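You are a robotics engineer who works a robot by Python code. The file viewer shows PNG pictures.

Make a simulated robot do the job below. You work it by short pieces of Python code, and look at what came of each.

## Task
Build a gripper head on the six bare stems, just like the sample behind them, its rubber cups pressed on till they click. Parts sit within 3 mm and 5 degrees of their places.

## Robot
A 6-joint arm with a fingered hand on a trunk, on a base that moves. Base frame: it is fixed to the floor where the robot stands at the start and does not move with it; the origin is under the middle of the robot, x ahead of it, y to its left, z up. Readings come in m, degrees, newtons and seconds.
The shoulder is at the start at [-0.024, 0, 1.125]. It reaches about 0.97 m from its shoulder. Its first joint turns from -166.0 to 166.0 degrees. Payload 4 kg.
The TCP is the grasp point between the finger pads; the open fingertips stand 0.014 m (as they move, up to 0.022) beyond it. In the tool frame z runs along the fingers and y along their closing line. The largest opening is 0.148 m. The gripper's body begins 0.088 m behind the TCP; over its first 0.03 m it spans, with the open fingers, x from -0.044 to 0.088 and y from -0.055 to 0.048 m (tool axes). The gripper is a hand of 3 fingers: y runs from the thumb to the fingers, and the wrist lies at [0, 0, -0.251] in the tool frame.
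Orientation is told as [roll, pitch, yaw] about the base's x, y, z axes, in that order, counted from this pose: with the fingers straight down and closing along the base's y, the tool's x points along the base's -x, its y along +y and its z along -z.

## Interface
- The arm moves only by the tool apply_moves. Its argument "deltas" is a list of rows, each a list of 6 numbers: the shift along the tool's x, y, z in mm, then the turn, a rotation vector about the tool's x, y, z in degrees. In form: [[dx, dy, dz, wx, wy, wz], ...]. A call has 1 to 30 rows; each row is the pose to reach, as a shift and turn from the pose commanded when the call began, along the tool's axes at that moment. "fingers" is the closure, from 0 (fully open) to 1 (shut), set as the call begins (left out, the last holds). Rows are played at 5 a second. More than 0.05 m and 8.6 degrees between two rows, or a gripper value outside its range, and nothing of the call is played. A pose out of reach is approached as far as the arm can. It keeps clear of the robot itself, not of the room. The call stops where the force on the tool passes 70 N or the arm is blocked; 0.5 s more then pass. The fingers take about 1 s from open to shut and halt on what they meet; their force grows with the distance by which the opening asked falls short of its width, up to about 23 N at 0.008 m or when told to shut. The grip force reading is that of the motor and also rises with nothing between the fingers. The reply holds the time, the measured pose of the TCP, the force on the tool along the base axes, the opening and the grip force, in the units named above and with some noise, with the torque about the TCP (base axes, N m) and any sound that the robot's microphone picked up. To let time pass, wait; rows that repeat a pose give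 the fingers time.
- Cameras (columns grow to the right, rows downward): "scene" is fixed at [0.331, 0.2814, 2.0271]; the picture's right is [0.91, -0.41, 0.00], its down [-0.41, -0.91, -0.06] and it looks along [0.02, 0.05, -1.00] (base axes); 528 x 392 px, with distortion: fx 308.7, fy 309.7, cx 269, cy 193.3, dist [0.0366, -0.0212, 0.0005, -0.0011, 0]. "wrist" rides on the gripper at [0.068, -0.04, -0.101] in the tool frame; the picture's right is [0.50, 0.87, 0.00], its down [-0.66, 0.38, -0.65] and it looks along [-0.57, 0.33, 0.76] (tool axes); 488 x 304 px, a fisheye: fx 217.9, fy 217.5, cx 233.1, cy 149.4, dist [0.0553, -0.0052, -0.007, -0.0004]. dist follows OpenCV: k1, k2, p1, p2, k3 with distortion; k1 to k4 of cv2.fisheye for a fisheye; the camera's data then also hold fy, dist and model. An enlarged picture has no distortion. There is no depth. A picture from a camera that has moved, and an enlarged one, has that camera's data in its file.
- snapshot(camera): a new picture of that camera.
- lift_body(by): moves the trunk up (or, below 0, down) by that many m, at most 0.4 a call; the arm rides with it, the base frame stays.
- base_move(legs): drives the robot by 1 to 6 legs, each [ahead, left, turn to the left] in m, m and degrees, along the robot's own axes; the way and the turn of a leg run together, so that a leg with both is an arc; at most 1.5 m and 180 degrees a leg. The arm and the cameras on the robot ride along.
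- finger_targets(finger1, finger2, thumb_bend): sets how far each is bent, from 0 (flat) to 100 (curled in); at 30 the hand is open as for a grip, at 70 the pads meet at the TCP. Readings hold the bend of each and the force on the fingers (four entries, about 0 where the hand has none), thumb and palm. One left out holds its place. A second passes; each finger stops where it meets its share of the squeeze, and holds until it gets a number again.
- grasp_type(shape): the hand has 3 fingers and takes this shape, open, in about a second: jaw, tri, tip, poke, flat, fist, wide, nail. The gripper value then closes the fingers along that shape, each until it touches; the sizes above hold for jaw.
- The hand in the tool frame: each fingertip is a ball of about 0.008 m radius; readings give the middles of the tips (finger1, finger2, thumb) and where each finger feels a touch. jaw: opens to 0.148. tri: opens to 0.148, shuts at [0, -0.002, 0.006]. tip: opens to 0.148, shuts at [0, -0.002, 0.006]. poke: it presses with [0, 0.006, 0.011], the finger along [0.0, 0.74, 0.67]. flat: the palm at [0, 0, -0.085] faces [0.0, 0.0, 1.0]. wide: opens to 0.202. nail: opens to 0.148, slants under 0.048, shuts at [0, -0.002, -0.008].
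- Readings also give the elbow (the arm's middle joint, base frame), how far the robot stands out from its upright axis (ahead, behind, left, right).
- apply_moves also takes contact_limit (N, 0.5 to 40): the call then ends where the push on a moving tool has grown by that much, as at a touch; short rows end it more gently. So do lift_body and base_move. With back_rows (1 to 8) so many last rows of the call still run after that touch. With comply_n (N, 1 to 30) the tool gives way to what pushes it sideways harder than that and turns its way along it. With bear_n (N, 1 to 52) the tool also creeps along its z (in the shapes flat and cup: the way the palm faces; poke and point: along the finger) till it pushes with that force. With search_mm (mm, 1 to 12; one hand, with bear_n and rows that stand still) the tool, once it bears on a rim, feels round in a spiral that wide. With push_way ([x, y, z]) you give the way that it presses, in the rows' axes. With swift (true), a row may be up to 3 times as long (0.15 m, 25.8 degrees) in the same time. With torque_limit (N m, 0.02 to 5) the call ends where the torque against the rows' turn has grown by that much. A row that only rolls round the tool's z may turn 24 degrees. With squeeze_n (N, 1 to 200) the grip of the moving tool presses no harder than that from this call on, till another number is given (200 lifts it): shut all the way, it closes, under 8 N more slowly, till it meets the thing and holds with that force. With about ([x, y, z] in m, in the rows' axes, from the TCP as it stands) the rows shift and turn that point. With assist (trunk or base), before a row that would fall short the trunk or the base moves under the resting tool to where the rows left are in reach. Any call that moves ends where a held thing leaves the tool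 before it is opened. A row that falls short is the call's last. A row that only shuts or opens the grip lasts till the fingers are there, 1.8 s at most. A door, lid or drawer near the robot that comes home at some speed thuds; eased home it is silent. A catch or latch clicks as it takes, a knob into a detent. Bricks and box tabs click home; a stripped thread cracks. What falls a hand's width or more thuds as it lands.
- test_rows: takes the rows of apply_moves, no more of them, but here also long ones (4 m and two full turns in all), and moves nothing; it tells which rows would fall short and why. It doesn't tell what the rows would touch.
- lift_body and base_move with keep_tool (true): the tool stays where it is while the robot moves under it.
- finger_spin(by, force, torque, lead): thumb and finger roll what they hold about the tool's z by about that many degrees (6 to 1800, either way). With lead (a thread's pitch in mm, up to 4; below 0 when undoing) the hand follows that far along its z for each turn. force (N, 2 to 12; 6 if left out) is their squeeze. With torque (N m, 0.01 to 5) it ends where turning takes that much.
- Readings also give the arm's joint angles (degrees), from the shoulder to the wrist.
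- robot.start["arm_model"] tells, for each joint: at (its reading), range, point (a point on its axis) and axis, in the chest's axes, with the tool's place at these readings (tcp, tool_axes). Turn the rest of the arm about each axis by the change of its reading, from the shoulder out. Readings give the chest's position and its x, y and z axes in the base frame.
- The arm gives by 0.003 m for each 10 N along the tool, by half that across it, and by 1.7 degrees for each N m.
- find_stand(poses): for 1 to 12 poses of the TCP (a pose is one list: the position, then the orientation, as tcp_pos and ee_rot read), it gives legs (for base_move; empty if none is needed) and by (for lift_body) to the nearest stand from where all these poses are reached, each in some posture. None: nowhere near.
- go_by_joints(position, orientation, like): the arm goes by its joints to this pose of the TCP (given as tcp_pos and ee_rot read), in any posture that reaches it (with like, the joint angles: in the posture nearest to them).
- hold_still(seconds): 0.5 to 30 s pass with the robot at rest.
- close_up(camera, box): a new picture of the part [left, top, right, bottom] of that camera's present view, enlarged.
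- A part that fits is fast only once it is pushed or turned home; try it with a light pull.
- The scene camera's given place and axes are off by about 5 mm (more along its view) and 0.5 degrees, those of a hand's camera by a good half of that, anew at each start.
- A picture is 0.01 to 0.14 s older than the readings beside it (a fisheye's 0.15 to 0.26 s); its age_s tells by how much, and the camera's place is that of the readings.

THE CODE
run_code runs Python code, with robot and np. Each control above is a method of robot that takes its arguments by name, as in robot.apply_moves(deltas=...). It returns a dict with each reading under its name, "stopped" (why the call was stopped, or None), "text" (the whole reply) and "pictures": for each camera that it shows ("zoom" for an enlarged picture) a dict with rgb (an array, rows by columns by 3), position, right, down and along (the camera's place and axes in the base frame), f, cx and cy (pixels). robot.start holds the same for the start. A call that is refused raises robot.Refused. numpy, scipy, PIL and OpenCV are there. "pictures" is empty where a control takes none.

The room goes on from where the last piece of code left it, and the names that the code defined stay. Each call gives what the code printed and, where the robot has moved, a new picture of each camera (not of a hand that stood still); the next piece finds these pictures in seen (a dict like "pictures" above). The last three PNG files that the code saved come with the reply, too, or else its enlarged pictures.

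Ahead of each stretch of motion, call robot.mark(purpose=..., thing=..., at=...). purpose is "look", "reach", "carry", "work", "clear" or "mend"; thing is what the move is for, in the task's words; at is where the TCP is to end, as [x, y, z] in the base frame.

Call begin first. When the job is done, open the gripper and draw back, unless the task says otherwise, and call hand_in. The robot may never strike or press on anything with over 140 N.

Request:
begin()

```text
The code runs in /workdir/runs/start0.
time_s: 0.0
tcp_pos: [0.3331, 0.0905, 1.1865]
ee_rot: [-0.1, 0.0, -0.1]
ft_force: [-0.2, 0.1, -0.1]
wrist_torque: [-0.01, -0.01, 0.04]
finger_gap: 0.1476
grip_force: 0.0
shape: jaw
bend: [30.0, 30.0, 30.0]
finger forces: [0.1, 0.0, 0.0, 0.1, 0.0, 0.0]
fingertips: [[0.0713, 0.0413, 0.0056], [-0.0715, 0.0409, 0.0062], [0.0003, -0.0813, 0.0055]]
joint angles: [-16.2, -9.0, 0.0, 108.4, -2.2, 73.3, -73.3]
elbow: [0.0077, -0.0047, 1.5006]
trunk travel left (down, up): [-0.275, 0.042]
robot x, y, heading: [-0.0001, -0.0009, -0.2]
stands out: [0.416, 0.278, 0.355, 0.26]
chest position: [-0.0541, -0.0009, 1.1302]
chest axes: [[0.9912, 0.0, -0.1322], [0.0, 1.0, 0.0], [0.1322, 0.0, 0.9912]]
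at 0 s; pictures: scene, wrist
```

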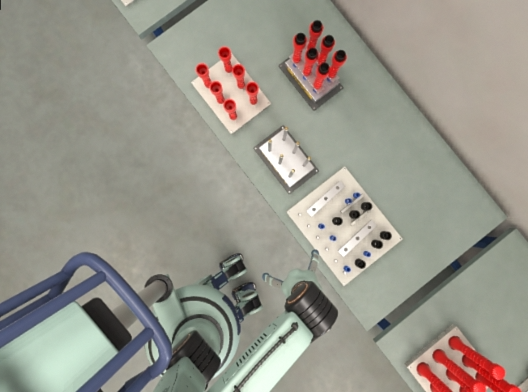

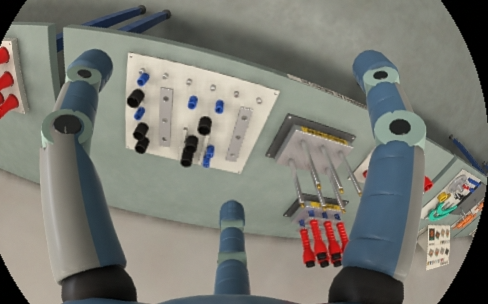

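```python
import numpy as np, cv2
from PIL import Image
print(robot.start.keys())
for k,v in robot.start.items():
    if k not in('pictures','text'): print(k,v)
for c,p in robot.start['pictures'].items():
    print(c,{k:v for k,v in p.items() if k!='rgb'})
def sv(p,name):
    Image.fromarray(p['rgb']).save(name)
Z={}
for n,b in [('sample',[270,10,360,115]),('stems',[245,115,330,200]),('tray',[280,160,410,290])]:
    r=robot.close_up(camera='scene',box=b)
    Z[n]=r['pictures']['zoom']; sv(Z[n],n+'.png')
    print(n,{k:v for k,v in Z[n].items() if k!='rgb'},Z[n]['rgb'].shape)
```

```text
dict_keys(['stopped', 'text', 'time_s', 'tcp_pos', 'ee_rot', 'ft_force', 'wrist_torque', 'finger_gap', 'grip_force', 'shape', 'bend', 'finger forces', 'fingertips', 'joint angles', 'elbow', 'trunk travel left (down, up)', 'robot x, y, heading', 'stands out', 'chest position', 'chest axes', 'pictures', 'arm_model'])
stopped None
time_s 0.0
tcp_pos [0.3331, 0.0905, 1.1865]
ee_rot [-0.1, 0.0, -0.1]
ft_force [-0.2, 0.1, -0.1]
wrist_torque [-0.01, -0.01, 0.04]
finger_gap 0.1476
grip_force 0.0
shape jaw
bend [30.0, 30.0, 30.0]
finger forces [0.1, 0.0, 0.0, 0.1, 0.0, 0.0]
fingertips [[0.0713, 0.0413, 0.0056], [-0.0715, 0.0409, 0.0062], [0.0003, -0.0813, 0.0055]]
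joint angles [-16.2, -9.0, 0.0, 108.4, -2.2, 73.3, -73.3]
elbow [0.0077, -0.0047, 1.5006]
trunk travel left (down, up) [-0.275, 0.042]
robot x, y, heading [-0.0001, -0.0009, -0.2]
stands out [0.416, 0.278, 0.355, 0.26]
chest position [-0.0541, -0.0009, 1.1302]
chest axes [[0.9912, 0.0, -0.1322], [0.0, 1.0, 0.0], [0.1322, 0.0, 0.9912]]
arm_model {'at': [-16.18, -8.97, 0.0, 108.4, -2.21, 73.28, -73.31], 'range': [[-164.0, 164.0], [-84.0, 118.0], [0.0, 0.0], [2.0, 147.0], [-164.0, 164.0], [-115.0, 115.0], [-172.0, 172.0]], 'point': [[0.03, 0.0, -0.1675], [0.03, 0.0, 0.0], [0.0132, -0.0049, 0.1109], [0.01, -0.0058, 0.3757], [0.1207, 0.0263, 0.3951], [0.3434, 0.091, 0.3567], [0.3527, 0.091, 0.2873]], 'axis': [[0.0, 0.0, -1.0], [-0.2787, 0.9604, 0.0], [0.0, 0.0, 0.0], [-0.2787, 0.9604, 0.0], [0.9474, 0.275, -0.1637], [-0.2846, 0.9579, -0.038], [0.1325, 0.0, -0.9912]], 'slides': [False, False, False, False, False, False, False], 'tcp': [0.3766, 0.0909, 0.1082], 'tool_axes': [[-0.9912, 0.0001, -0.1325], [0.0001, 1.0, 0.0], [0.1325, 0.0, -0.9912]]}
scene {'position': array([0.331 , 0.2814, 2.0271]), 'right': array([ 0.9099, -0.4149,  0.    ]), 'down': array([-0.4142, -0.9084, -0.0577]), 'along': array([ 0.0239,  0.0525, -0.9983]), 'f': 308.7, 'cx': 269.0, 'cy': 193.3, 'fy': 309.7, 'dist': array([ 0.0366, -0.0212,  0.0005, -0.0011,  0.    ]), 'model': 'radial', 'age_s': 0.076}
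wrist {'position': array([0.2651, 0.0519, 1.2882]), 'right': array([-5.009e-01,  8.655e-01,  1.000e-04]), 'down': array([0.6545, 0.3787, 0.6544]), 'along': array([ 0.5663,  0.3278, -0.7561]), 'f': 217.9, 'cx': 233.1, 'cy': 149.4, 'fy': 217.5, 'dist': array([ 0.0553, -0.0052, -0.007 , -0.0004]), 'model': 'fisheye', 'age_s': 0.189}
sample {'position': array([0.331 , 0.2814, 2.0271]), 'right': array([ 0.9099, -0.4149,  0.    ]), 'down': array([-0.4142, -0.9084, -0.0577]), 'along': array([ 0.0239,  0.0525, -0.9983]), 'f': 1174.3, 'cx': 89.4, 'cy': 688.6, 'age_s': 0.076} (393, 528, 3)
stems {'position': array([0.331 , 0.2814, 2.0271]), 'right': array([ 0.9099, -0.4149,  0.    ]), 'down': array([-0.4142, -0.9084, -0.0577]), 'along': array([ 0.0239,  0.0525, -0.9983]), 'f': 1432.7, 'cx': 178.3, 'cy': 361.6, 'age_s': 0.076} (393, 528, 3)
tray {'position': array([0.331 , 0.2814, 2.0271]), 'right': array([ 0.9099, -0.4149,  0.    ]), 'down': array([-0.4142, -0.9084, -0.0577]), 'along': array([ 0.0239,  0.0525, -0.9983]), 'f': 938.4, 'cx': 34.0, 'cy': 100.8, 'age_s': 0.076} (393, 528, 3)
at 0 s; pictures: sample.png, stems.png, tray.png
```

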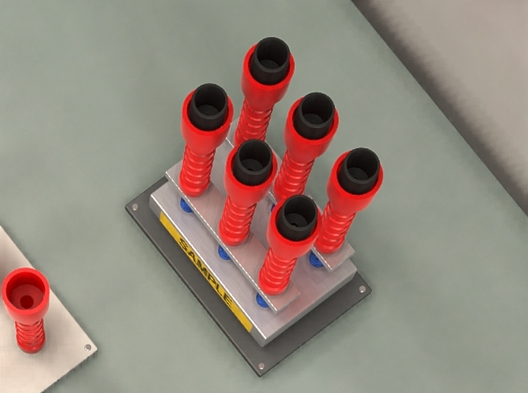

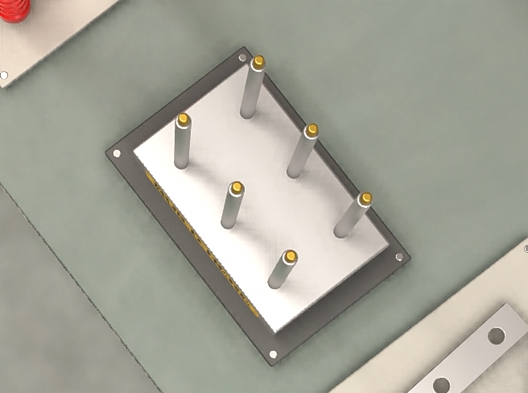

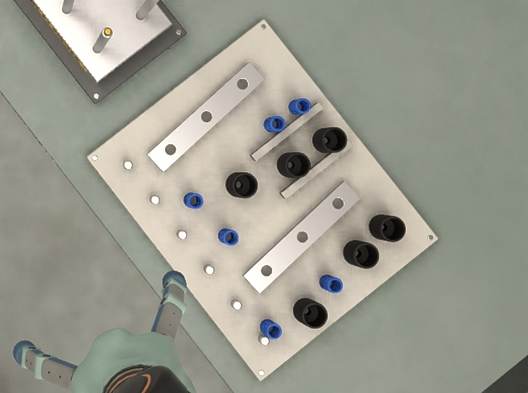

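```python
for n,c,b in [('w_sample','wrist',[275,180,365,280]),('w_stems','wrist',[255,100,375,215]),('w_tray','wrist',[115,45,290,185])]:
    r=robot.close_up(camera=c,box=b)
    Z[n]=r['pictures']['zoom']; 
    Image.fromarray(Z[n]['rgb']).resize((Z[n]['rgb'].shape[1]*2,Z[n]['rgb'].shape[0]*2),Image.LANCZOS).save(n+'.png')
    print(n,{k:v for k,v in Z[n].items() if k!='rgb'},Z[n]['rgb'].shape)
```

```text
w_sample {'position': array([0.2651, 0.0519, 1.2882]), 'right': array([-5.009e-01,  8.655e-01,  1.000e-04]), 'down': array([0.6545, 0.3787, 0.6544]), 'along': array([ 0.5663,  0.3278, -0.7561]), 'f': 787.2, 'cx': -135.7, 'cy': -112.8, 'age_s': 0.189} (488, 488, 3)
w_stems {'position': array([0.2651, 0.0519, 1.2882]), 'right': array([-5.009e-01,  8.655e-01,  1.000e-04]), 'down': array([0.6545, 0.3787, 0.6544]), 'along': array([ 0.5663,  0.3278, -0.7561]), 'f': 735.7, 'cx': -74.4, 'cy': 210.3, 'age_s': 0.189} (488, 488, 3)
w_tray {'position': array([0.2651, 0.0519, 1.2882]), 'right': array([-5.009e-01,  8.655e-01,  1.000e-04]), 'down': array([0.6545, 0.3787, 0.6544]), 'along': array([ 0.5663,  0.3278, -0.7561]), 'f': 528.5, 'cx': 337.1, 'cy': 345.6, 'age_s': 0.189} (488, 488, 3)
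at 0 s; pictures: w_sample.png, w_stems.png, w_tray.png
```

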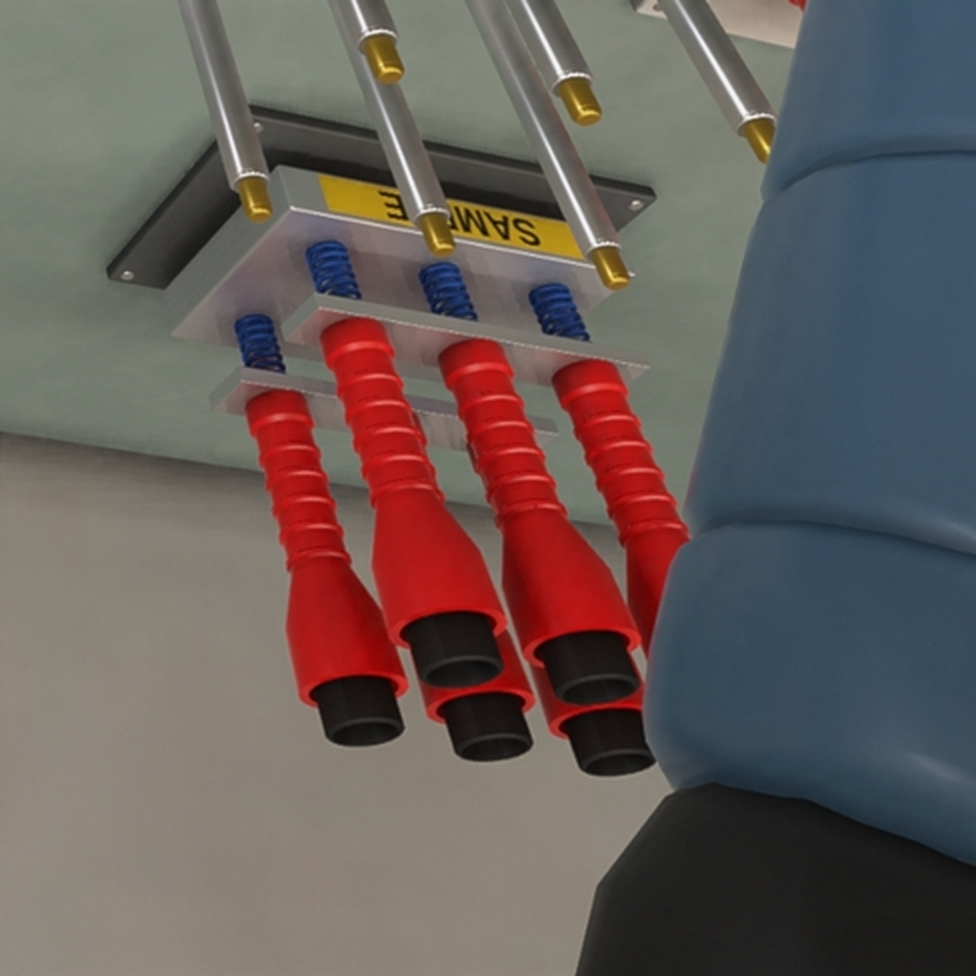

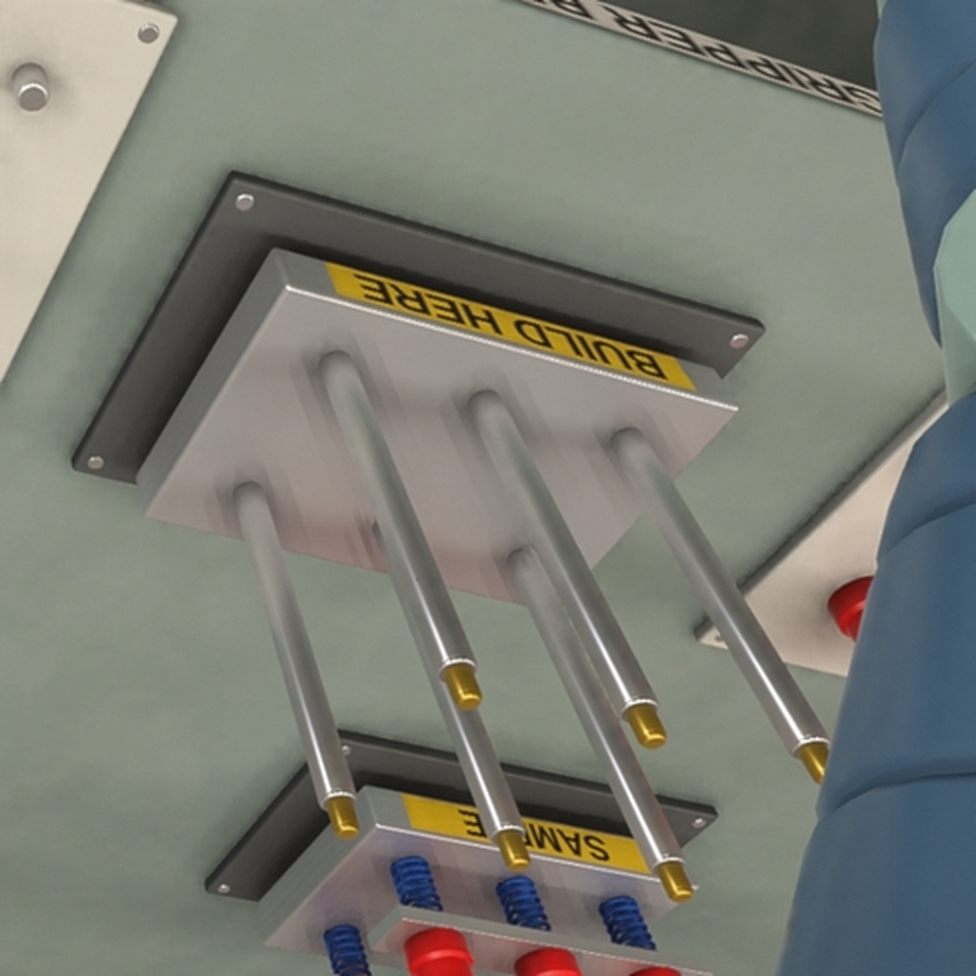

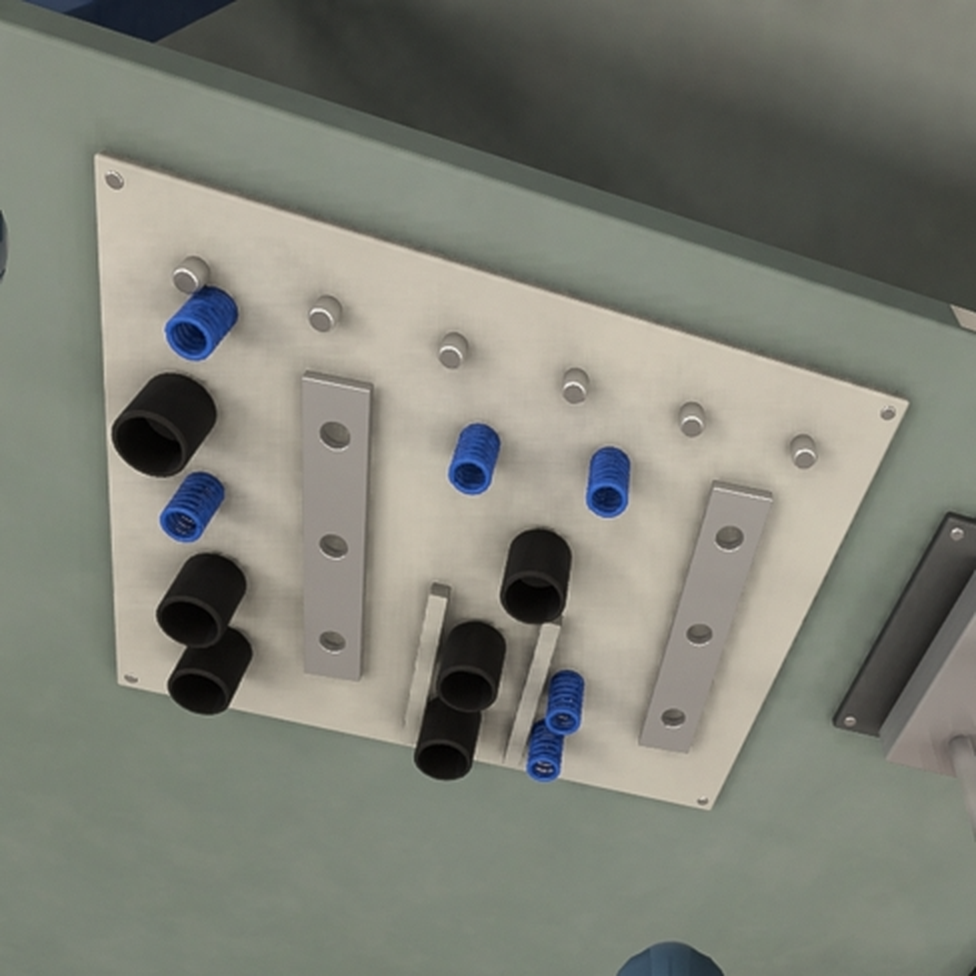

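```python
def cu(n,c,b,s=2):
    r=robot.close_up(camera=c,box=b)
    Z[n]=r['pictures']['zoom']; 
    a=Z[n]['rgb']
    Image.fromarray(a).resize((a.shape[1]*s,a.shape[0]*s),Image.LANCZOS).save(n+'.png')
    return Z[n]
cu('card','wrist',[415,215,465,275])
cu('reds','scene',[185,40,280,140])
cu('sample2','scene',[275,15,355,110])
```

```text
at 0 s; pictures: card.png, reds.png, sample2.png
```

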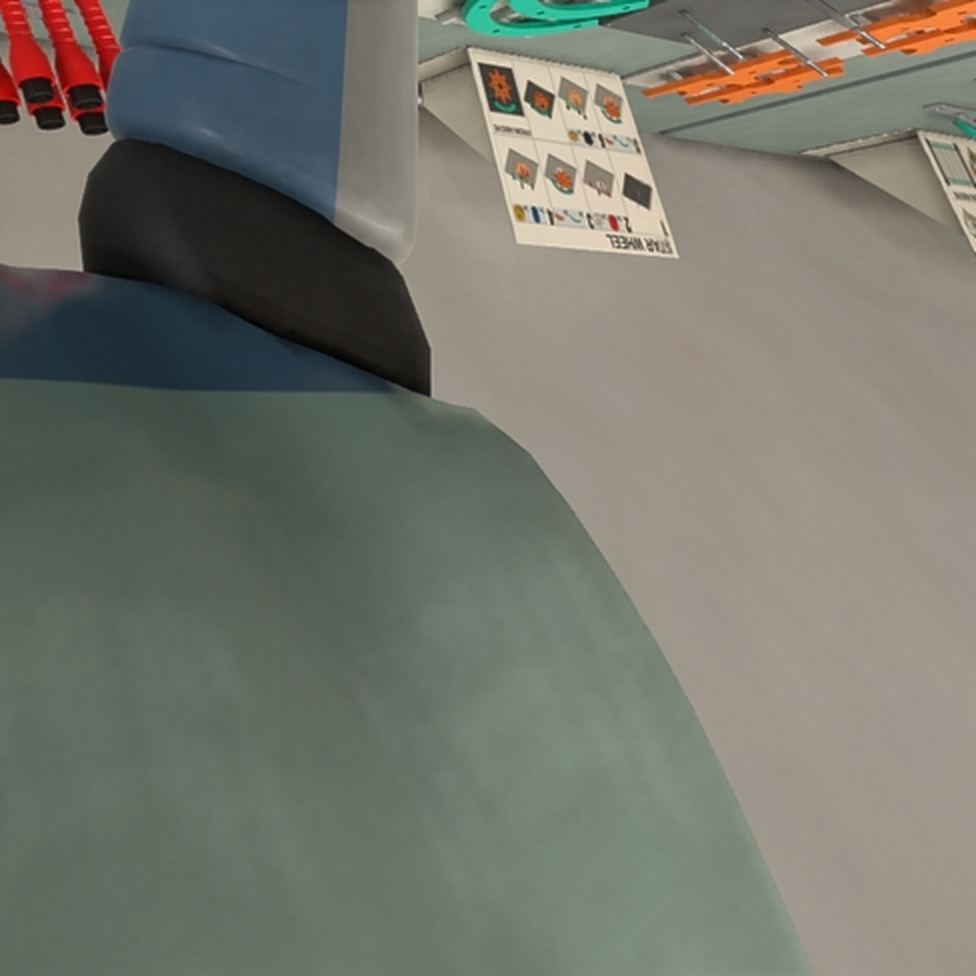

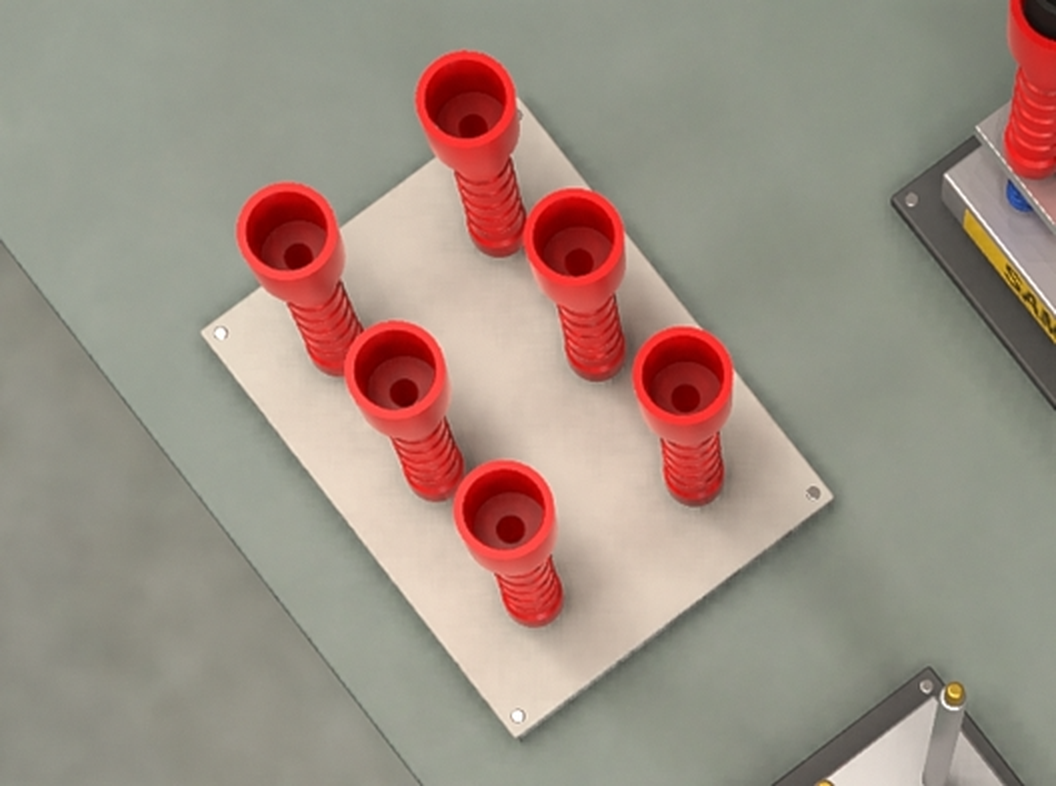

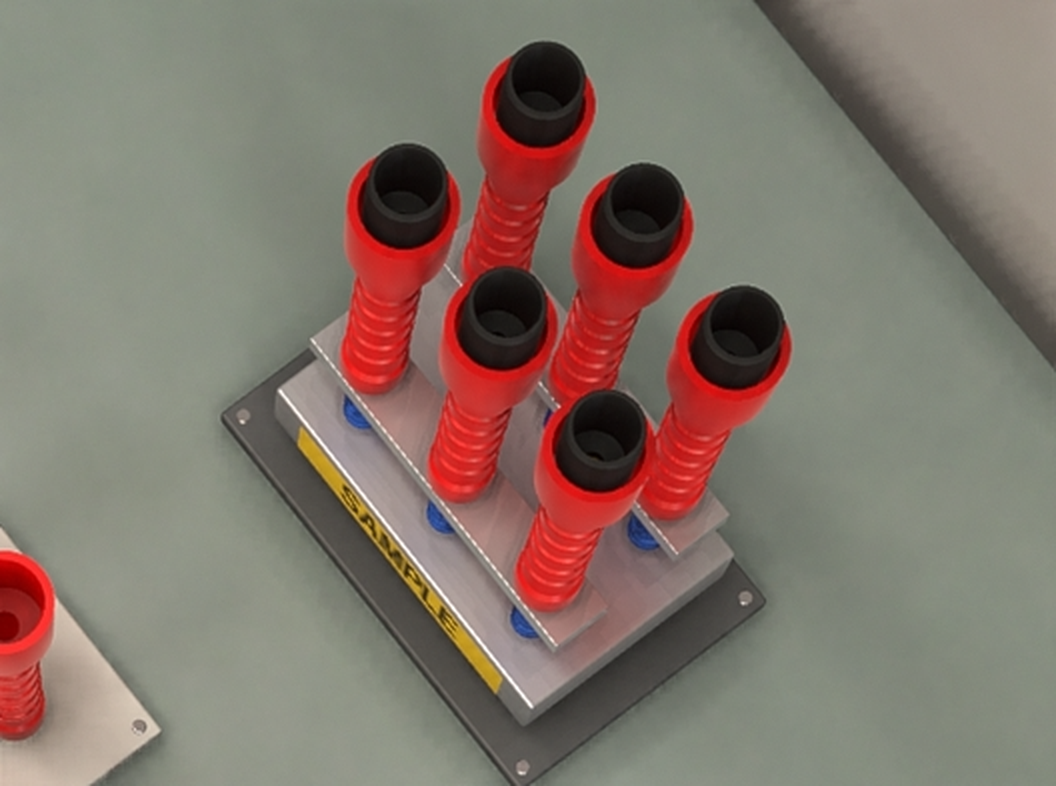

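```python
np.set_printoptions(precision=4,suppress=True,linewidth=150)
def ray(p,u,v,s=1):
    # u,v in s-times enlarged zoom picture
    u=(u+0.5)/s-0.5; v=(v+0.5)/s-0.5
    d=p['along']+p['right']*(u-p['cx'])/p['f']+p['down']*(v-p['cy'])/p['f']
    return np.array(p['position']),d/np.linalg.norm(d)
def tri(rays):
    A=np.zeros((3,3));b=np.zeros(3)
    for o,d in rays:
        M=np.eye(3)-np.outer(d,d);A+=M;b+=M@o
    x=np.linalg.solve(A,b)
    return x,[float(np.linalg.norm(np.cross(x-o,d))) for o,d in rays]
def onz(r,z):
    o,d=r;return o+d*(z-o[2])/d[2]
def proj(p,X,s=1):
    X=np.atleast_2d(X)-p['position']
    z=X@p['along'];u=p['cx']+p['f']*(X@p['right'])/z;v=p['cy']+p['f']*(X@p['down'])/z
    return np.stack([(u+.5)*s-.5,(v+.5)*s-.5],-1)
prs=[('tipFR',(291,256),(467,700)),('tipFM',(237,187),(653,741)),('tipBR',(366,198),(345,830)),('tipBM',(313,130),(516,861)),('tipBL',(259,62),(680,893)),
('scrFR',(273,354),(244,201)),('scrFL',(117,153),(740,341)),('scrBR',(399,257),(95,462)),('blkFR',(275,333),(288,288)),('blkFL',(134,151),(737,408)),('blkBR',(388,244),(146,514))]
for n,a,b in prs:
    print(n,*tri([ray(Z['stems'],*a),ray(Z['w_stems'],*b,2)]))
prs=[('tFR',(261,373),(114,180)),('tFL',(94,158),(888,412)),('tBL',(263,27),(702,800)),('tBR',(431,238),(131,678)),
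('pin1',(264,341),(187,281)),('pin2',(236,305),(322,319)),('pin6',(127,165),(804,457)),
('spr',(193,200),(607,497)),('spr2',(228,237),(471,474)),('cup',(241,184),(533,595)),('hole',(170,149),(729,537)),('hole',(242,84),(673,717)),('hole',(266,271),(335,434)),('hole',(338,203),(332,640))]
for n,a,b in prs:
    print(n,*tri([ray(Z['tray'],*a),ray(Z['w_tray'],*b,2)]))
cu('trayA','scene',[285,165,365,240]);cu('trayB','scene',[315,210,405,288]);cu('w_pins','wrist',[120,50,200,130])
```

```text
tipFR [0.4605 0.3672 1.0276] [0.003159291286257071, 0.003159291286257022]
tipFM [0.4468 0.4273 1.0277] [0.003530316312740987, 0.00353031631274103]
tipBR [0.5258 0.3822 1.0272] [0.0033878200881544357, 0.003387820088154549]
tipBM [0.5124 0.442  1.0263] [0.003347214106454903, 0.003347214106454892]
tipBL [0.4985 0.5021 1.0264] [0.0037186181069642607, 0.0037186181069642638]
scrFR [0.4365 0.3152 0.843 ] [0.0035699378058394898, 0.0035699378058396433]
scrFL [0.3898 0.5229 0.8401] [0.004706650356286858, 0.004706650356286894]
scrBR [0.5653 0.3447 0.8423] [0.003442285896939442, 0.0034422858969395394]
blkFR [0.4416 0.3288 0.88  ] [0.0033521116579918265, 0.003352111657991804]
blkFL [0.4013 0.5115 0.8752] [0.004528322300593615, 0.004528322300593703]
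blkBR [0.555  0.3563 0.8759] [0.0032298147478391124, 0.003229814747838741]
tFR [ 0.4741 -0.0771  0.8534] [0.0014500628276342266, 0.0014500628276342413]
tFL [0.4011 0.245  0.8457] [0.003475752919158676, 0.003475752919158813]
tBL [0.6655 0.3063 0.8409] [0.002946869456355979, 0.002946869456356104]
tBR [ 0.7409 -0.0196  0.8421] [0.00014343909140242012, 0.00014343909140241987]
pin1 [ 0.4923 -0.0404  0.8661] [0.0009793383243144476, 0.000979338324314496]
pin2 [0.48   0.0118 0.866 ] [0.0003164179645243585, 0.00031641796452429874]
pin6 [0.4337 0.2203 0.8587] [0.0033257415155643366, 0.003325741515564303]
spr [0.4866 0.1489 0.8779] [0.002969505137824016, 0.002969505137824124]
spr2 [0.505  0.0916 0.8812] [0.00212621866900401, 0.002126218669003941]
cup [0.547  0.1423 0.8839] [0.0033976897789589136, 0.0033976897789588763]
hole [0.4909 0.2159 0.8517] [0.002650083613410649, 0.002650083613410877]
hole [0.6077 0.2521 0.8503] [0.002615862343128838, 0.0026158623431288804]
hole [0.5327 0.0319 0.8565] [0.00017194242501991557, 0.00017194242501987578]
hole [0.6519 0.0687 0.8501] [0.0009076042036283084, 0.0009076042036283238]
at 0 s; pictures: trayA.png, trayB.png, w_pins.png
```

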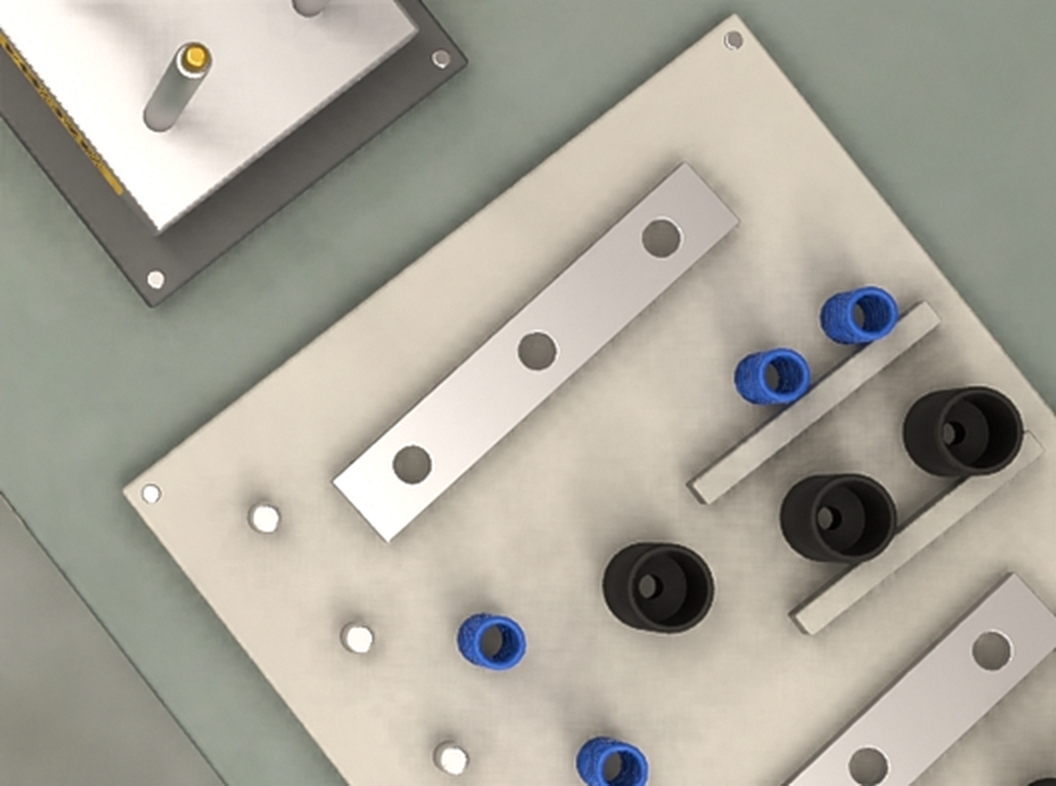

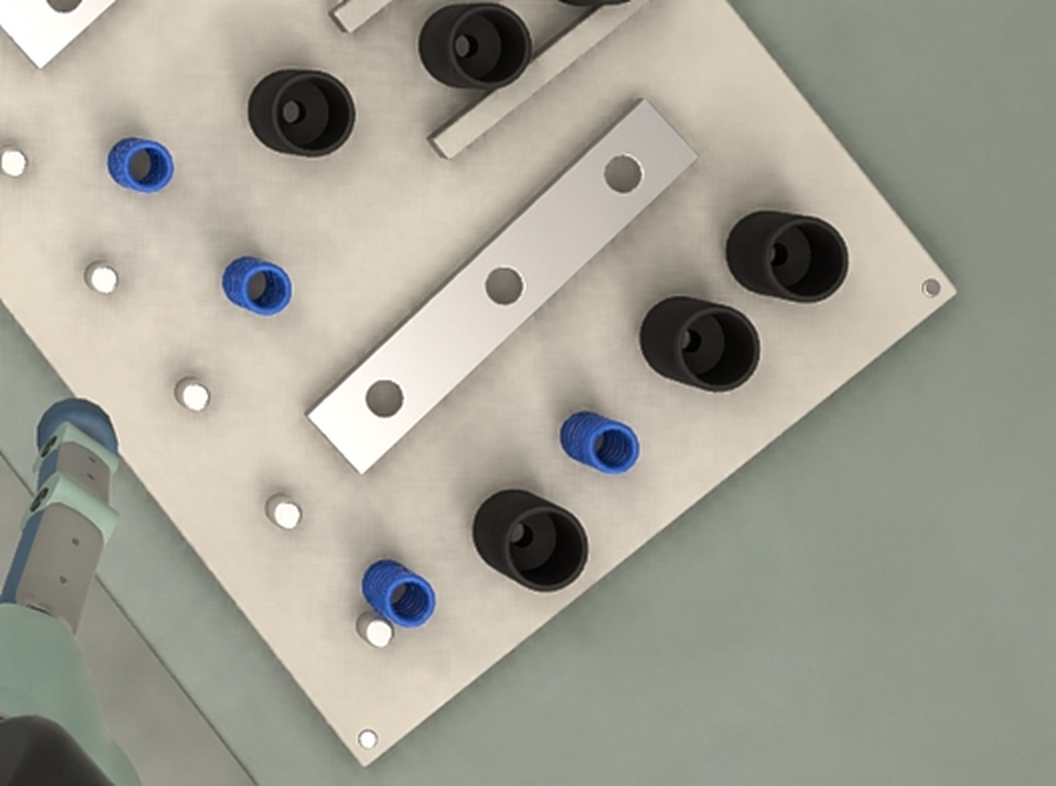

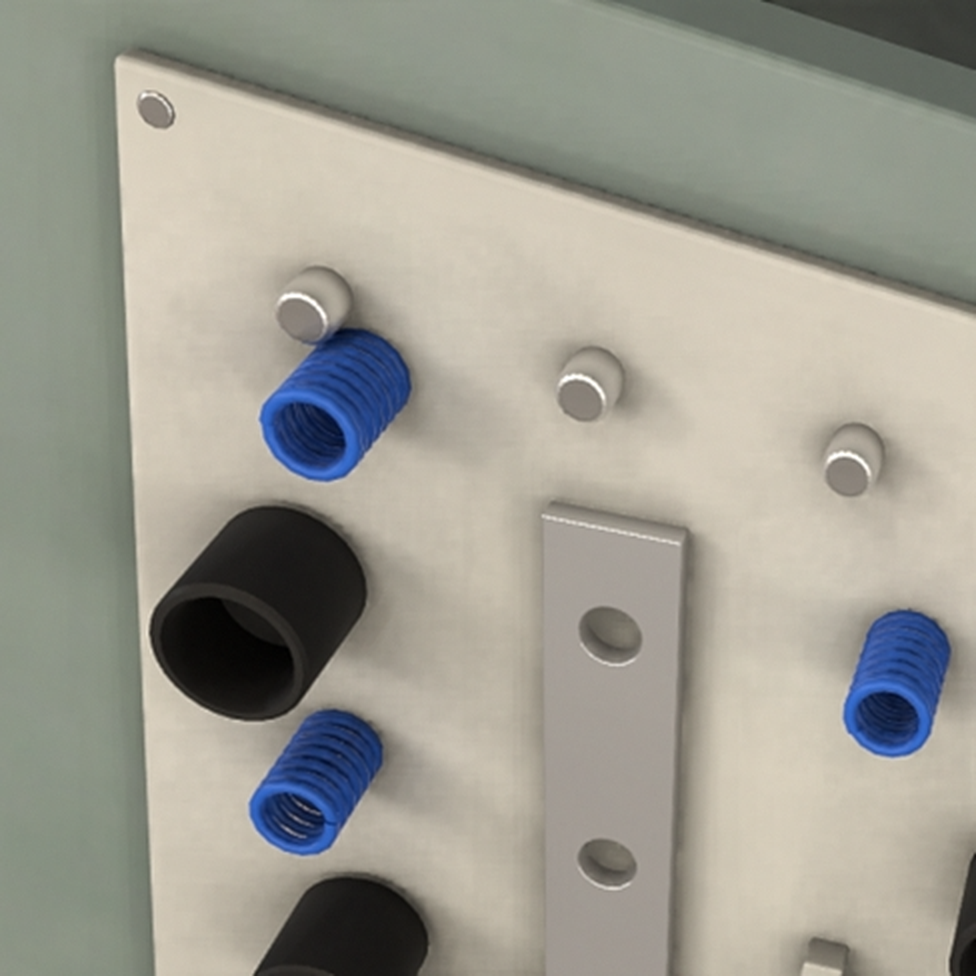

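```python
from scipy.spatial.transform import Rotation as Rot
# rough positions
spr=[onz(ray(Z['tray'],*p),0.879) for p in [(194,200),(229,237),(276,124),(301,106),(333,285),(273,330)]]
cups=[onz(ray(Z['tray'],*p),0.884) for p in [(243,184),(296,165),(333,139),(391,229),(364,255),(313,315)]]
print(np.array(spr));print(np.array(cups))
tops=[(505,510),(396,369),(287,231),(683,375),(575,237),(466,99)]
bots=[(534,598),(434,472),(335,347),(695,476),(596,351),(498,228)]
for t,b in zip(tops,bots):
    B=onz(ray(Z['reds'],*b,2),0.845);o,d=ray(Z['reds'],*t,2)
    k=((B-o)[:2]@d[:2])/(d[:2]@d[:2]);print(B,o+k*d)
P=[[*spr[5],0,0,0],[*cups[3],0,0,0],[*cups[2],0,0,0],[0.4985,0.502,1.12,0,0,0],[0.526,0.382,1.12,0,0,0],[0.4605,0.367,1.2,0,0,0]]
for b in (bots[2],bots[5]):
    B=onz(ray(Z['reds'],*b,2),0.845);P.append([B[0],B[1],0.965,0,0,0]);P.append([B[0],B[1],1.17,0,0,0])
P=[[float(x) for x in p] for p in P]
r=robot.find_stand(poses=P);print(r['text'])
r=robot.find_stand(poses=P[:6]);print(r['text'])
cu('robot','scene',[0,200,340,392])
```

```text
[[ 0.4856  0.1508  0.879 ]
 [ 0.5053  0.0926  0.879 ]
 [ 0.6162  0.193   0.879 ]
 [ 0.6535  0.2003  0.879 ]
 [ 0.5954 -0.012   0.879 ]
 [ 0.5062 -0.0305  0.879 ]]
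[[ 0.5473  0.1442  0.884 ]
 [ 0.6157  0.1383  0.884 ]
 [ 0.6702  0.1481  0.884 ]
 [ 0.6871  0.0207  0.884 ]
 [ 0.6439  0.0061  0.884 ]
 [ 0.5569 -0.033   0.884 ]]
[0.3572 0.6727 0.845 ] [0.3589 0.6726 0.9695]
[0.3382 0.7505 0.845 ] [0.341  0.7504 0.9692]
[0.3193 0.828  0.845 ] [0.3225 0.8281 0.9678]
[0.454  0.6955 0.845 ] [0.4549 0.6952 0.9699]
[0.4355 0.7729 0.845 ] [0.4373 0.7725 0.9683]
[0.4169 0.8496 0.845 ] [0.4189 0.8493 0.9693]
legs: [[0.225, 0.375, 0.0], [0.0, 0.0, 30.0]]
by: 0.0
legs: [[0.15, 0.15, 0.0]]
by: 0.0
at 0 s; pictures: scene, wrist, robot.png
```

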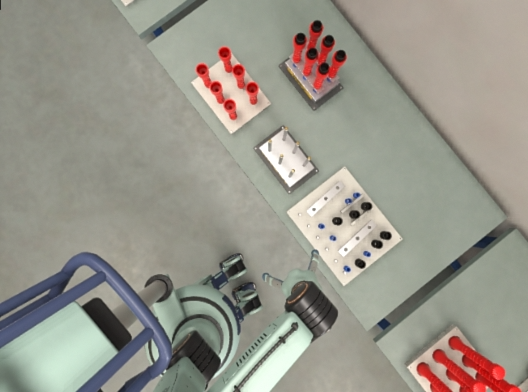

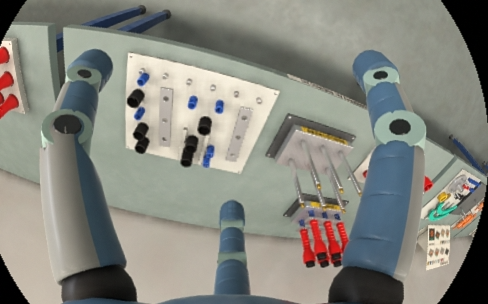

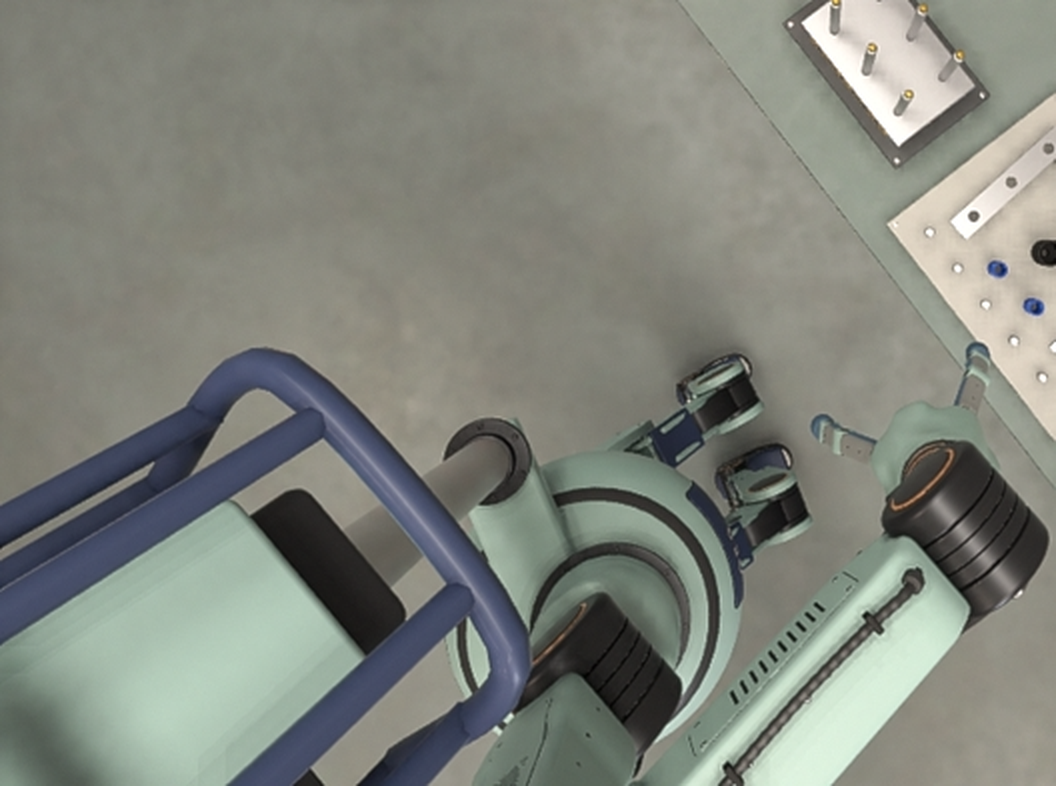

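```python
for p in [(680,0),(830,190),(945,340)]:
    print('edge',onz(ray(Z['robot'],*p,2),0.84))
for z in (0.75,0.85,0.95):
    print(z,[onz(ray(Z['robot'],*p,2),z)[:2] for p in [(743,600),(700,490),(600,450),(447,600),(690,715)]])
for z in (0.05,0.3,0.5):
    print('feet',z,[onz(ray(Z['robot'],*p,2),z)[:2] for p in [(752,365),(763,410),(792,460),(812,520)]])
AM=robot.start['arm_model']
def fk(q,cpos,caxes):
    # q 7 readings
    T=np.eye(4)
    for i in range(7):
        a=np.array(AM['axis'][i]);
        if np.linalg.norm(a)<0.1: continue
        a=a/np.linalg.norm(a);p=np.array(AM['point'][i])
        R=Rot.from_rotvec(a*np.radians(q[i]-AM['at'][i])).as_matrix()
        M=np.eye(4);M[:3,:3]=R;M[:3,3]=p-R@p
        T=T@M
    t=T[:3,:3]@np.array(AM['tcp'])+T[:3,3];R=T[:3,:3]@np.array(AM['tool_axes']).T
    C=np.array(caxes).T
    return C@t+cpos,C@R
print(fk(robot.start['joint angles'],np.array(robot.start['chest position']),robot.start['chest axes']))
R0=np.diag([-1.,1,-1])
def RR(yaw,roll=0,pitch=0): return Rot.from_euler('xyz',[roll,pitch,yaw],degrees=True).as_matrix()@R0
from scipy.optimize import least_squares
def ik(p,R,base,q0=None):
    Rb=Rot.from_euler('z',base[2],degrees=True).as_matrix()
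    cp=Rb@np.array([-0.0541,0,1.1302])+[base[0],base[1],0];ca=(Rb@np.array(robot.start['chest axes']).T).T
    idx=[0,1,3,4,5,6];q=np.array(q0 if q0 is not None else AM['at'],float)
    def f(x):
        qq=q.copy();qq[idx]=x;t,Q=fk(qq,cp,ca)
        return np.r_[(t-p)*100,Rot.from_matrix(Q@R.T).as_rotvec()*30]
    s=least_squares(f,q[idx]);return s.x.round(0),round(s.cost,4)
for base in [(0.14,0.33,13),(0.11,0.33,13)]:
    print(base)
    for p in [(0.687,0.021,0.875),(0.687,0.021,0.95),(0.506,-0.03,0.87),(0.417,0.85,0.96),(0.417,0.85,1.12),(0.319,0.828,1.12),(0.46,0.367,1.17),(0.46,0.367,0.96),(0.5,0.5,1.17)]:
        print(p,*ik(np.array(p),RR(13),base))
```

```text
edge [0.2729 0.6091 0.84  ]
edge [0.3441 0.3187 0.84  ]
edge [0.3954 0.0957 0.84  ]
0.75 [array([ 0.0255, -0.1107]), array([0.0318, 0.0388]), array([-0.0651,  0.1389]), array([-0.3199,  0.0468]), array([-0.0946, -0.2132])]
0.85 [array([ 0.0494, -0.08  ]), array([0.0552, 0.0578]), array([-0.0341,  0.15  ]), array([-0.2689,  0.0651]), array([-0.0613, -0.1744])]
0.95 [array([ 0.0733, -0.0493]), array([0.0787, 0.0768]), array([-0.0031,  0.1612]), array([-0.2179,  0.0835]), array([-0.028 , -0.1357])]
feet 0.05 [array([0.0638, 0.0881]), array([ 0.0472, -0.0026]), array([ 0.0594, -0.1168]), array([ 0.0471, -0.2406])]
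feet 0.3 [array([0.0976, 0.1125]), array([0.0831, 0.0333]), array([ 0.0938, -0.0664]), array([ 0.083 , -0.1746])]
feet 0.5 [array([0.1247, 0.1321]), array([0.1118, 0.062 ]), array([ 0.1212, -0.0261]), array([ 0.1117, -0.1218])]
(array([0.3333, 0.0901, 1.1879]), array([[-1.    , -0.    ,  0.0004],
       [-0.    ,  1.    ,  0.0003],
       [-0.0004,  0.0002, -1.    ]]))
(0.14, 0.33, 13)
(0.687, 0.021, 0.875) [  41.   53.   66.    6.   56. -134.] 0.0
(0.687, 0.021, 0.95) [  42.   47.   64.    6.   63. -134.] 0.0
(0.506, -0.03, 0.87) [  55.   39.   99.   10.   38. -153.] 0.0
(0.417, 0.85, 0.96) [-48.  40.  77.  -7.  58. -38.] 0.0
(0.417, 0.85, 1.12) [-50.  33.  63.  -6.  79. -39.] 0.0
(0.319, 0.828, 1.12) [-58.  23.  82.  -7.  72. -30.] 0.0
(0.46, 0.367, 1.17) [  7. -12. 114.   1.  70. -97.] 0.0
(0.46, 0.367, 0.96) [  6.   6. 133.   2.  33. -97.] 0.0
(0.5, 0.5, 1.17) [-13.  -1. 102.  -2.  72. -77.] 0.0
(0.11, 0.33, 13)
(0.687, 0.021, 0.875) [  40.   58.   55.    6.   61. -132.] 0.0
(0.687, 0.021, 0.95) [  41.   52.   54.    5.   69. -132.] 0.0
(0.506, -0.03, 0.87) [  53.   41.   93.    9.   41. -150.] 0.0
(0.417, 0.85, 0.96) [-46.  42.  72.  -6.  60. -41.] 0.0
(0.417, 0.85, 1.12) [-47.  36.  58.  -6.  82. -42.] 0.0
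(0.319, 0.828, 1.12) [-55.  24.  78.  -7.  73. -33.] 0.0
(0.46, 0.367, 1.17) [  7.  -8. 110.   1.  70. -98.] 0.0
(0.46, 0.367, 0.96) [  7.  10. 128.   2.  35. -98.] 0.0
(0.5, 0.5, 1.17) [-11.   3.  96.  -2.  73. -79.] 0.0
at 0 s; pictures: none, as the robot has not moved
```

```python
import pickle,time
def fullproj(p,X):
    X=np.atleast_2d(X)-p['position']
    c=np.stack([X@p['right'],X@p['down'],X@p['along']],-1)
    k=p['dist']
    if p['model']=='fisheye':
        r=np.hypot(c[:,0],c[:,1]);th=np.arctan2(r,c[:,2])
        td=th*(1+k[0]*th**2+k[1]*th**4+k[2]*th**6+k[3]*th**8)
        return np.stack([p['cx']+p['f']*td*c[:,0]/r,p['cy']+p['fy']*td*c[:,1]/r],-1)
    x=c[:,0]/c[:,2];y=c[:,1]/c[:,2];r2=x*x+y*y;g=1+k[0]*r2+k[1]*r2**2+k[4]*r2**3
    return np.stack([p['cx']+p['f']*(x*g+2*k[2]*x*y+k[3]*(r2+2*x*x)),p['cy']+p['fy']*(y*g+k[2]*(r2+2*y*y)+2*k[3]*x*y)],-1)
def tiles(cam,boxes):
    out=[]
    for b in boxes:
        out.append(robot.close_up(camera=cam,box=[int(x) for x in b])['pictures']['zoom'])
    return out
t0=time.time()
SC0=tiles('scene',[[x,y,x+88,y+65] for x,y in [(185,40),(185,80),(245,118),(245,140),(280,160),(320,170),(280,200),(320,200),(300,228),(325,228),(275,15),(275,50)]])
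print(time.time()-t0,[(t['f'],t['rgb'].shape) for t in SC0])
W0=tiles('wrist',[[x,y,x+80,y+80] for x,y in [(115,45),(115,90),(165,55),(165,105),(205,70),(205,105),(258,105),(285,105),(275,140),(290,180)]])
print([(t['f'],t['rgb'].shape) for t in W0])
print([t['position'] for t in W0][:3])
r=robot.snapshot(camera='wrist');print(r['text']);print({k:v for k,v in r['pictures']['wrist'].items() if k!='rgb'})
sv(SC0[2],'a.png');sv(W0[8],'b.png')
```

```text
13.472903966903687 [(1862.0, (393, 528, 3)), (1858.6, (393, 528, 3)), (1853.5, (393, 528, 3)), (1853.5, (393, 528, 3)), (1856.9, (393, 528, 3)), (1865.5, (393, 528, 3)), (1856.9, (393, 528, 3)), (1863.8, (393, 528, 3)), (1862.0, (393, 528, 3)), (1865.5, (393, 528, 3)), (1863.8, (393, 528, 3)), (1860.3, (393, 528, 3))]
[(1057.6, (488, 488, 3)), (1139.3, (488, 488, 3)), (1201.7, (488, 488, 3)), (1278.9, (488, 488, 3)), (1256.4, (488, 488, 3)), (1292.5, (488, 488, 3)), (1198.3, (488, 488, 3)), (1101.2, (488, 488, 3)), (1106.9, (488, 488, 3)), (960.3, (488, 488, 3))]
[array([0.2651, 0.0519, 1.2882]), array([0.2651, 0.0519, 1.2882]), array([0.2651, 0.0519, 1.2882])]
taken
{'position': array([0.2651, 0.0519, 1.2882]), 'right': array([-0.5009,  0.8655,  0.0001]), 'down': array([0.6545, 0.3787, 0.6544]), 'along': array([ 0.5663,  0.3278, -0.7561]), 'f': 217.9, 'cx': 233.1, 'cy': 149.4, 'fy': 217.5, 'dist': array([ 0.0553, -0.0052, -0.007 , -0.0004]), 'model': 'fisheye', 'age_s': 0.189}
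at 0 s; pictures: a.png, b.png
```

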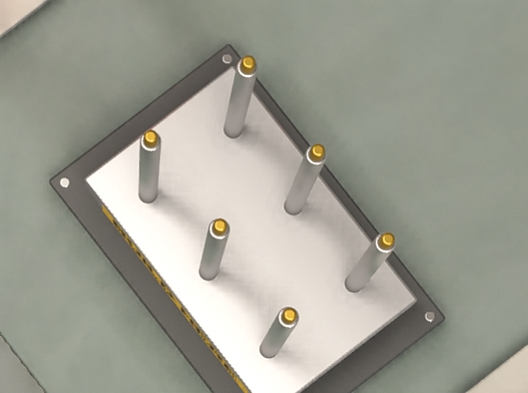

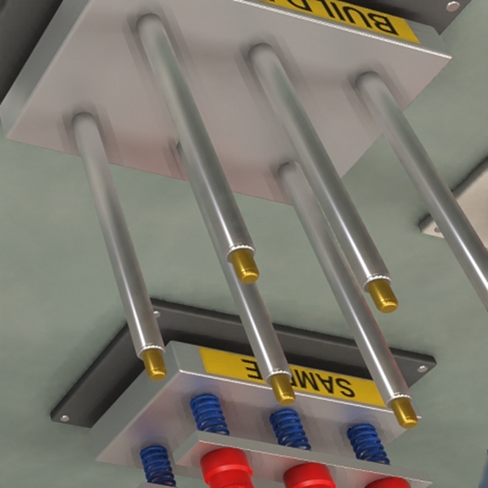

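```python
robot.mark(purpose='reach',thing='springs on the parts tray',at=[0.42,0.49,1.187])
r=robot.base_move(legs=[[0.14,0.325,13]]);print(r['text'])
LAST=r
```

```text
time_s: 3.3
tcp_pos: [0.4047, 0.5089, 1.1875]
ee_rot: [-0.1, 0.1, 13.2]
ft_force: [-0.9, 0.6, 0.0]
wrist_torque: [-0.02, -0.03, 0.0]
finger_gap: 0.1476
grip_force: 0.0
shape: jaw
bend: [30.0, 30.0, 30.0]
finger forces: [0.0, 0.1, 0.1, 0.0, 0.1, 0.0]
fingertips: [[0.0713, 0.0413, 0.0056], [-0.0715, 0.0409, 0.0062], [0.0003, -0.0813, 0.0055]]
joint angles: [-16.2, -9.0, 0.0, 108.4, -2.2, 73.3, -73.3]
elbow: [0.1118, 0.3353, 1.5009]
trunk travel left (down, up): [-0.275, 0.042]
robot x, y, heading: [0.1033, 0.3388, 13.5]
stands out: [0.417, 0.278, 0.356, 0.26]
chest position: [0.0495, 0.3317, 1.1296]
chest axes: [[0.9648, 0.2272, -0.1326], [-0.2293, 0.9733, -0.0007], [0.1289, 0.0311, 0.9912]]
at 3 s; pictures: scene, wrist
```

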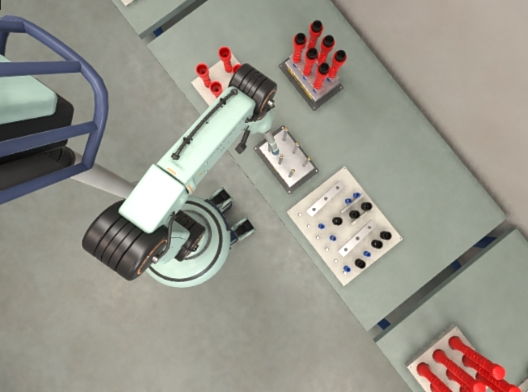

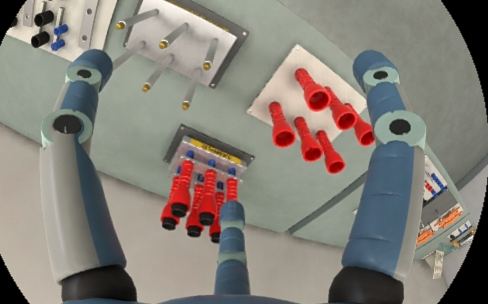

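```python
print({k:v for k,v in seen['wrist'].items() if k!='rgb'})
W1=tiles('wrist',[[x,y,x+80,y+80] for x,y in [(105,0),(170,0),(125,45),(170,45),(160,115),(185,120),(160,165),(245,40),(290,55),(245,95),(290,100)]])
SC1=tiles('scene',[[280,190,368,255],[300,228,388,293],[235,115,323,180]])
def mont(ims,name,cols=3,s=1):
    ims=[i['rgb'] if isinstance(i,dict) else i for i in ims]
    h=max(i.shape[0] for i in ims);w=max(i.shape[1] for i in ims);rows=-(-len(ims)//cols)
    M=np.zeros((rows*h,cols*w,3),np.uint8)
    for k,i in enumerate(ims): M[k//cols*h:k//cols*h+i.shape[0],k%cols*w:k%cols*w+i.shape[1]]=i
    im=Image.fromarray(M)
    if s!=1: im=im.resize((int(M.shape[1]*s),int(M.shape[0]*s)),Image.LANCZOS)
    im.save(name)
mont(W1[:4],'a.png',2);mont(W1[4:7],'b.png',2);mont(W1[7:],'c.png',2)
```

```text
{'position': array([0.3486, 0.4554, 1.2876]), 'right': array([-0.6855,  0.7281, -0.0018]), 'down': array([0.5499, 0.5193, 0.6542]), 'along': array([ 0.4773,  0.4474, -0.7564]), 'f': 217.9, 'cx': 233.1, 'cy': 149.4, 'fy': 217.5, 'dist': array([ 0.0553, -0.0052, -0.007 , -0.0004]), 'model': 'fisheye', 'age_s': 0.209}
at 3 s; pictures: a.png, b.png, c.png
```

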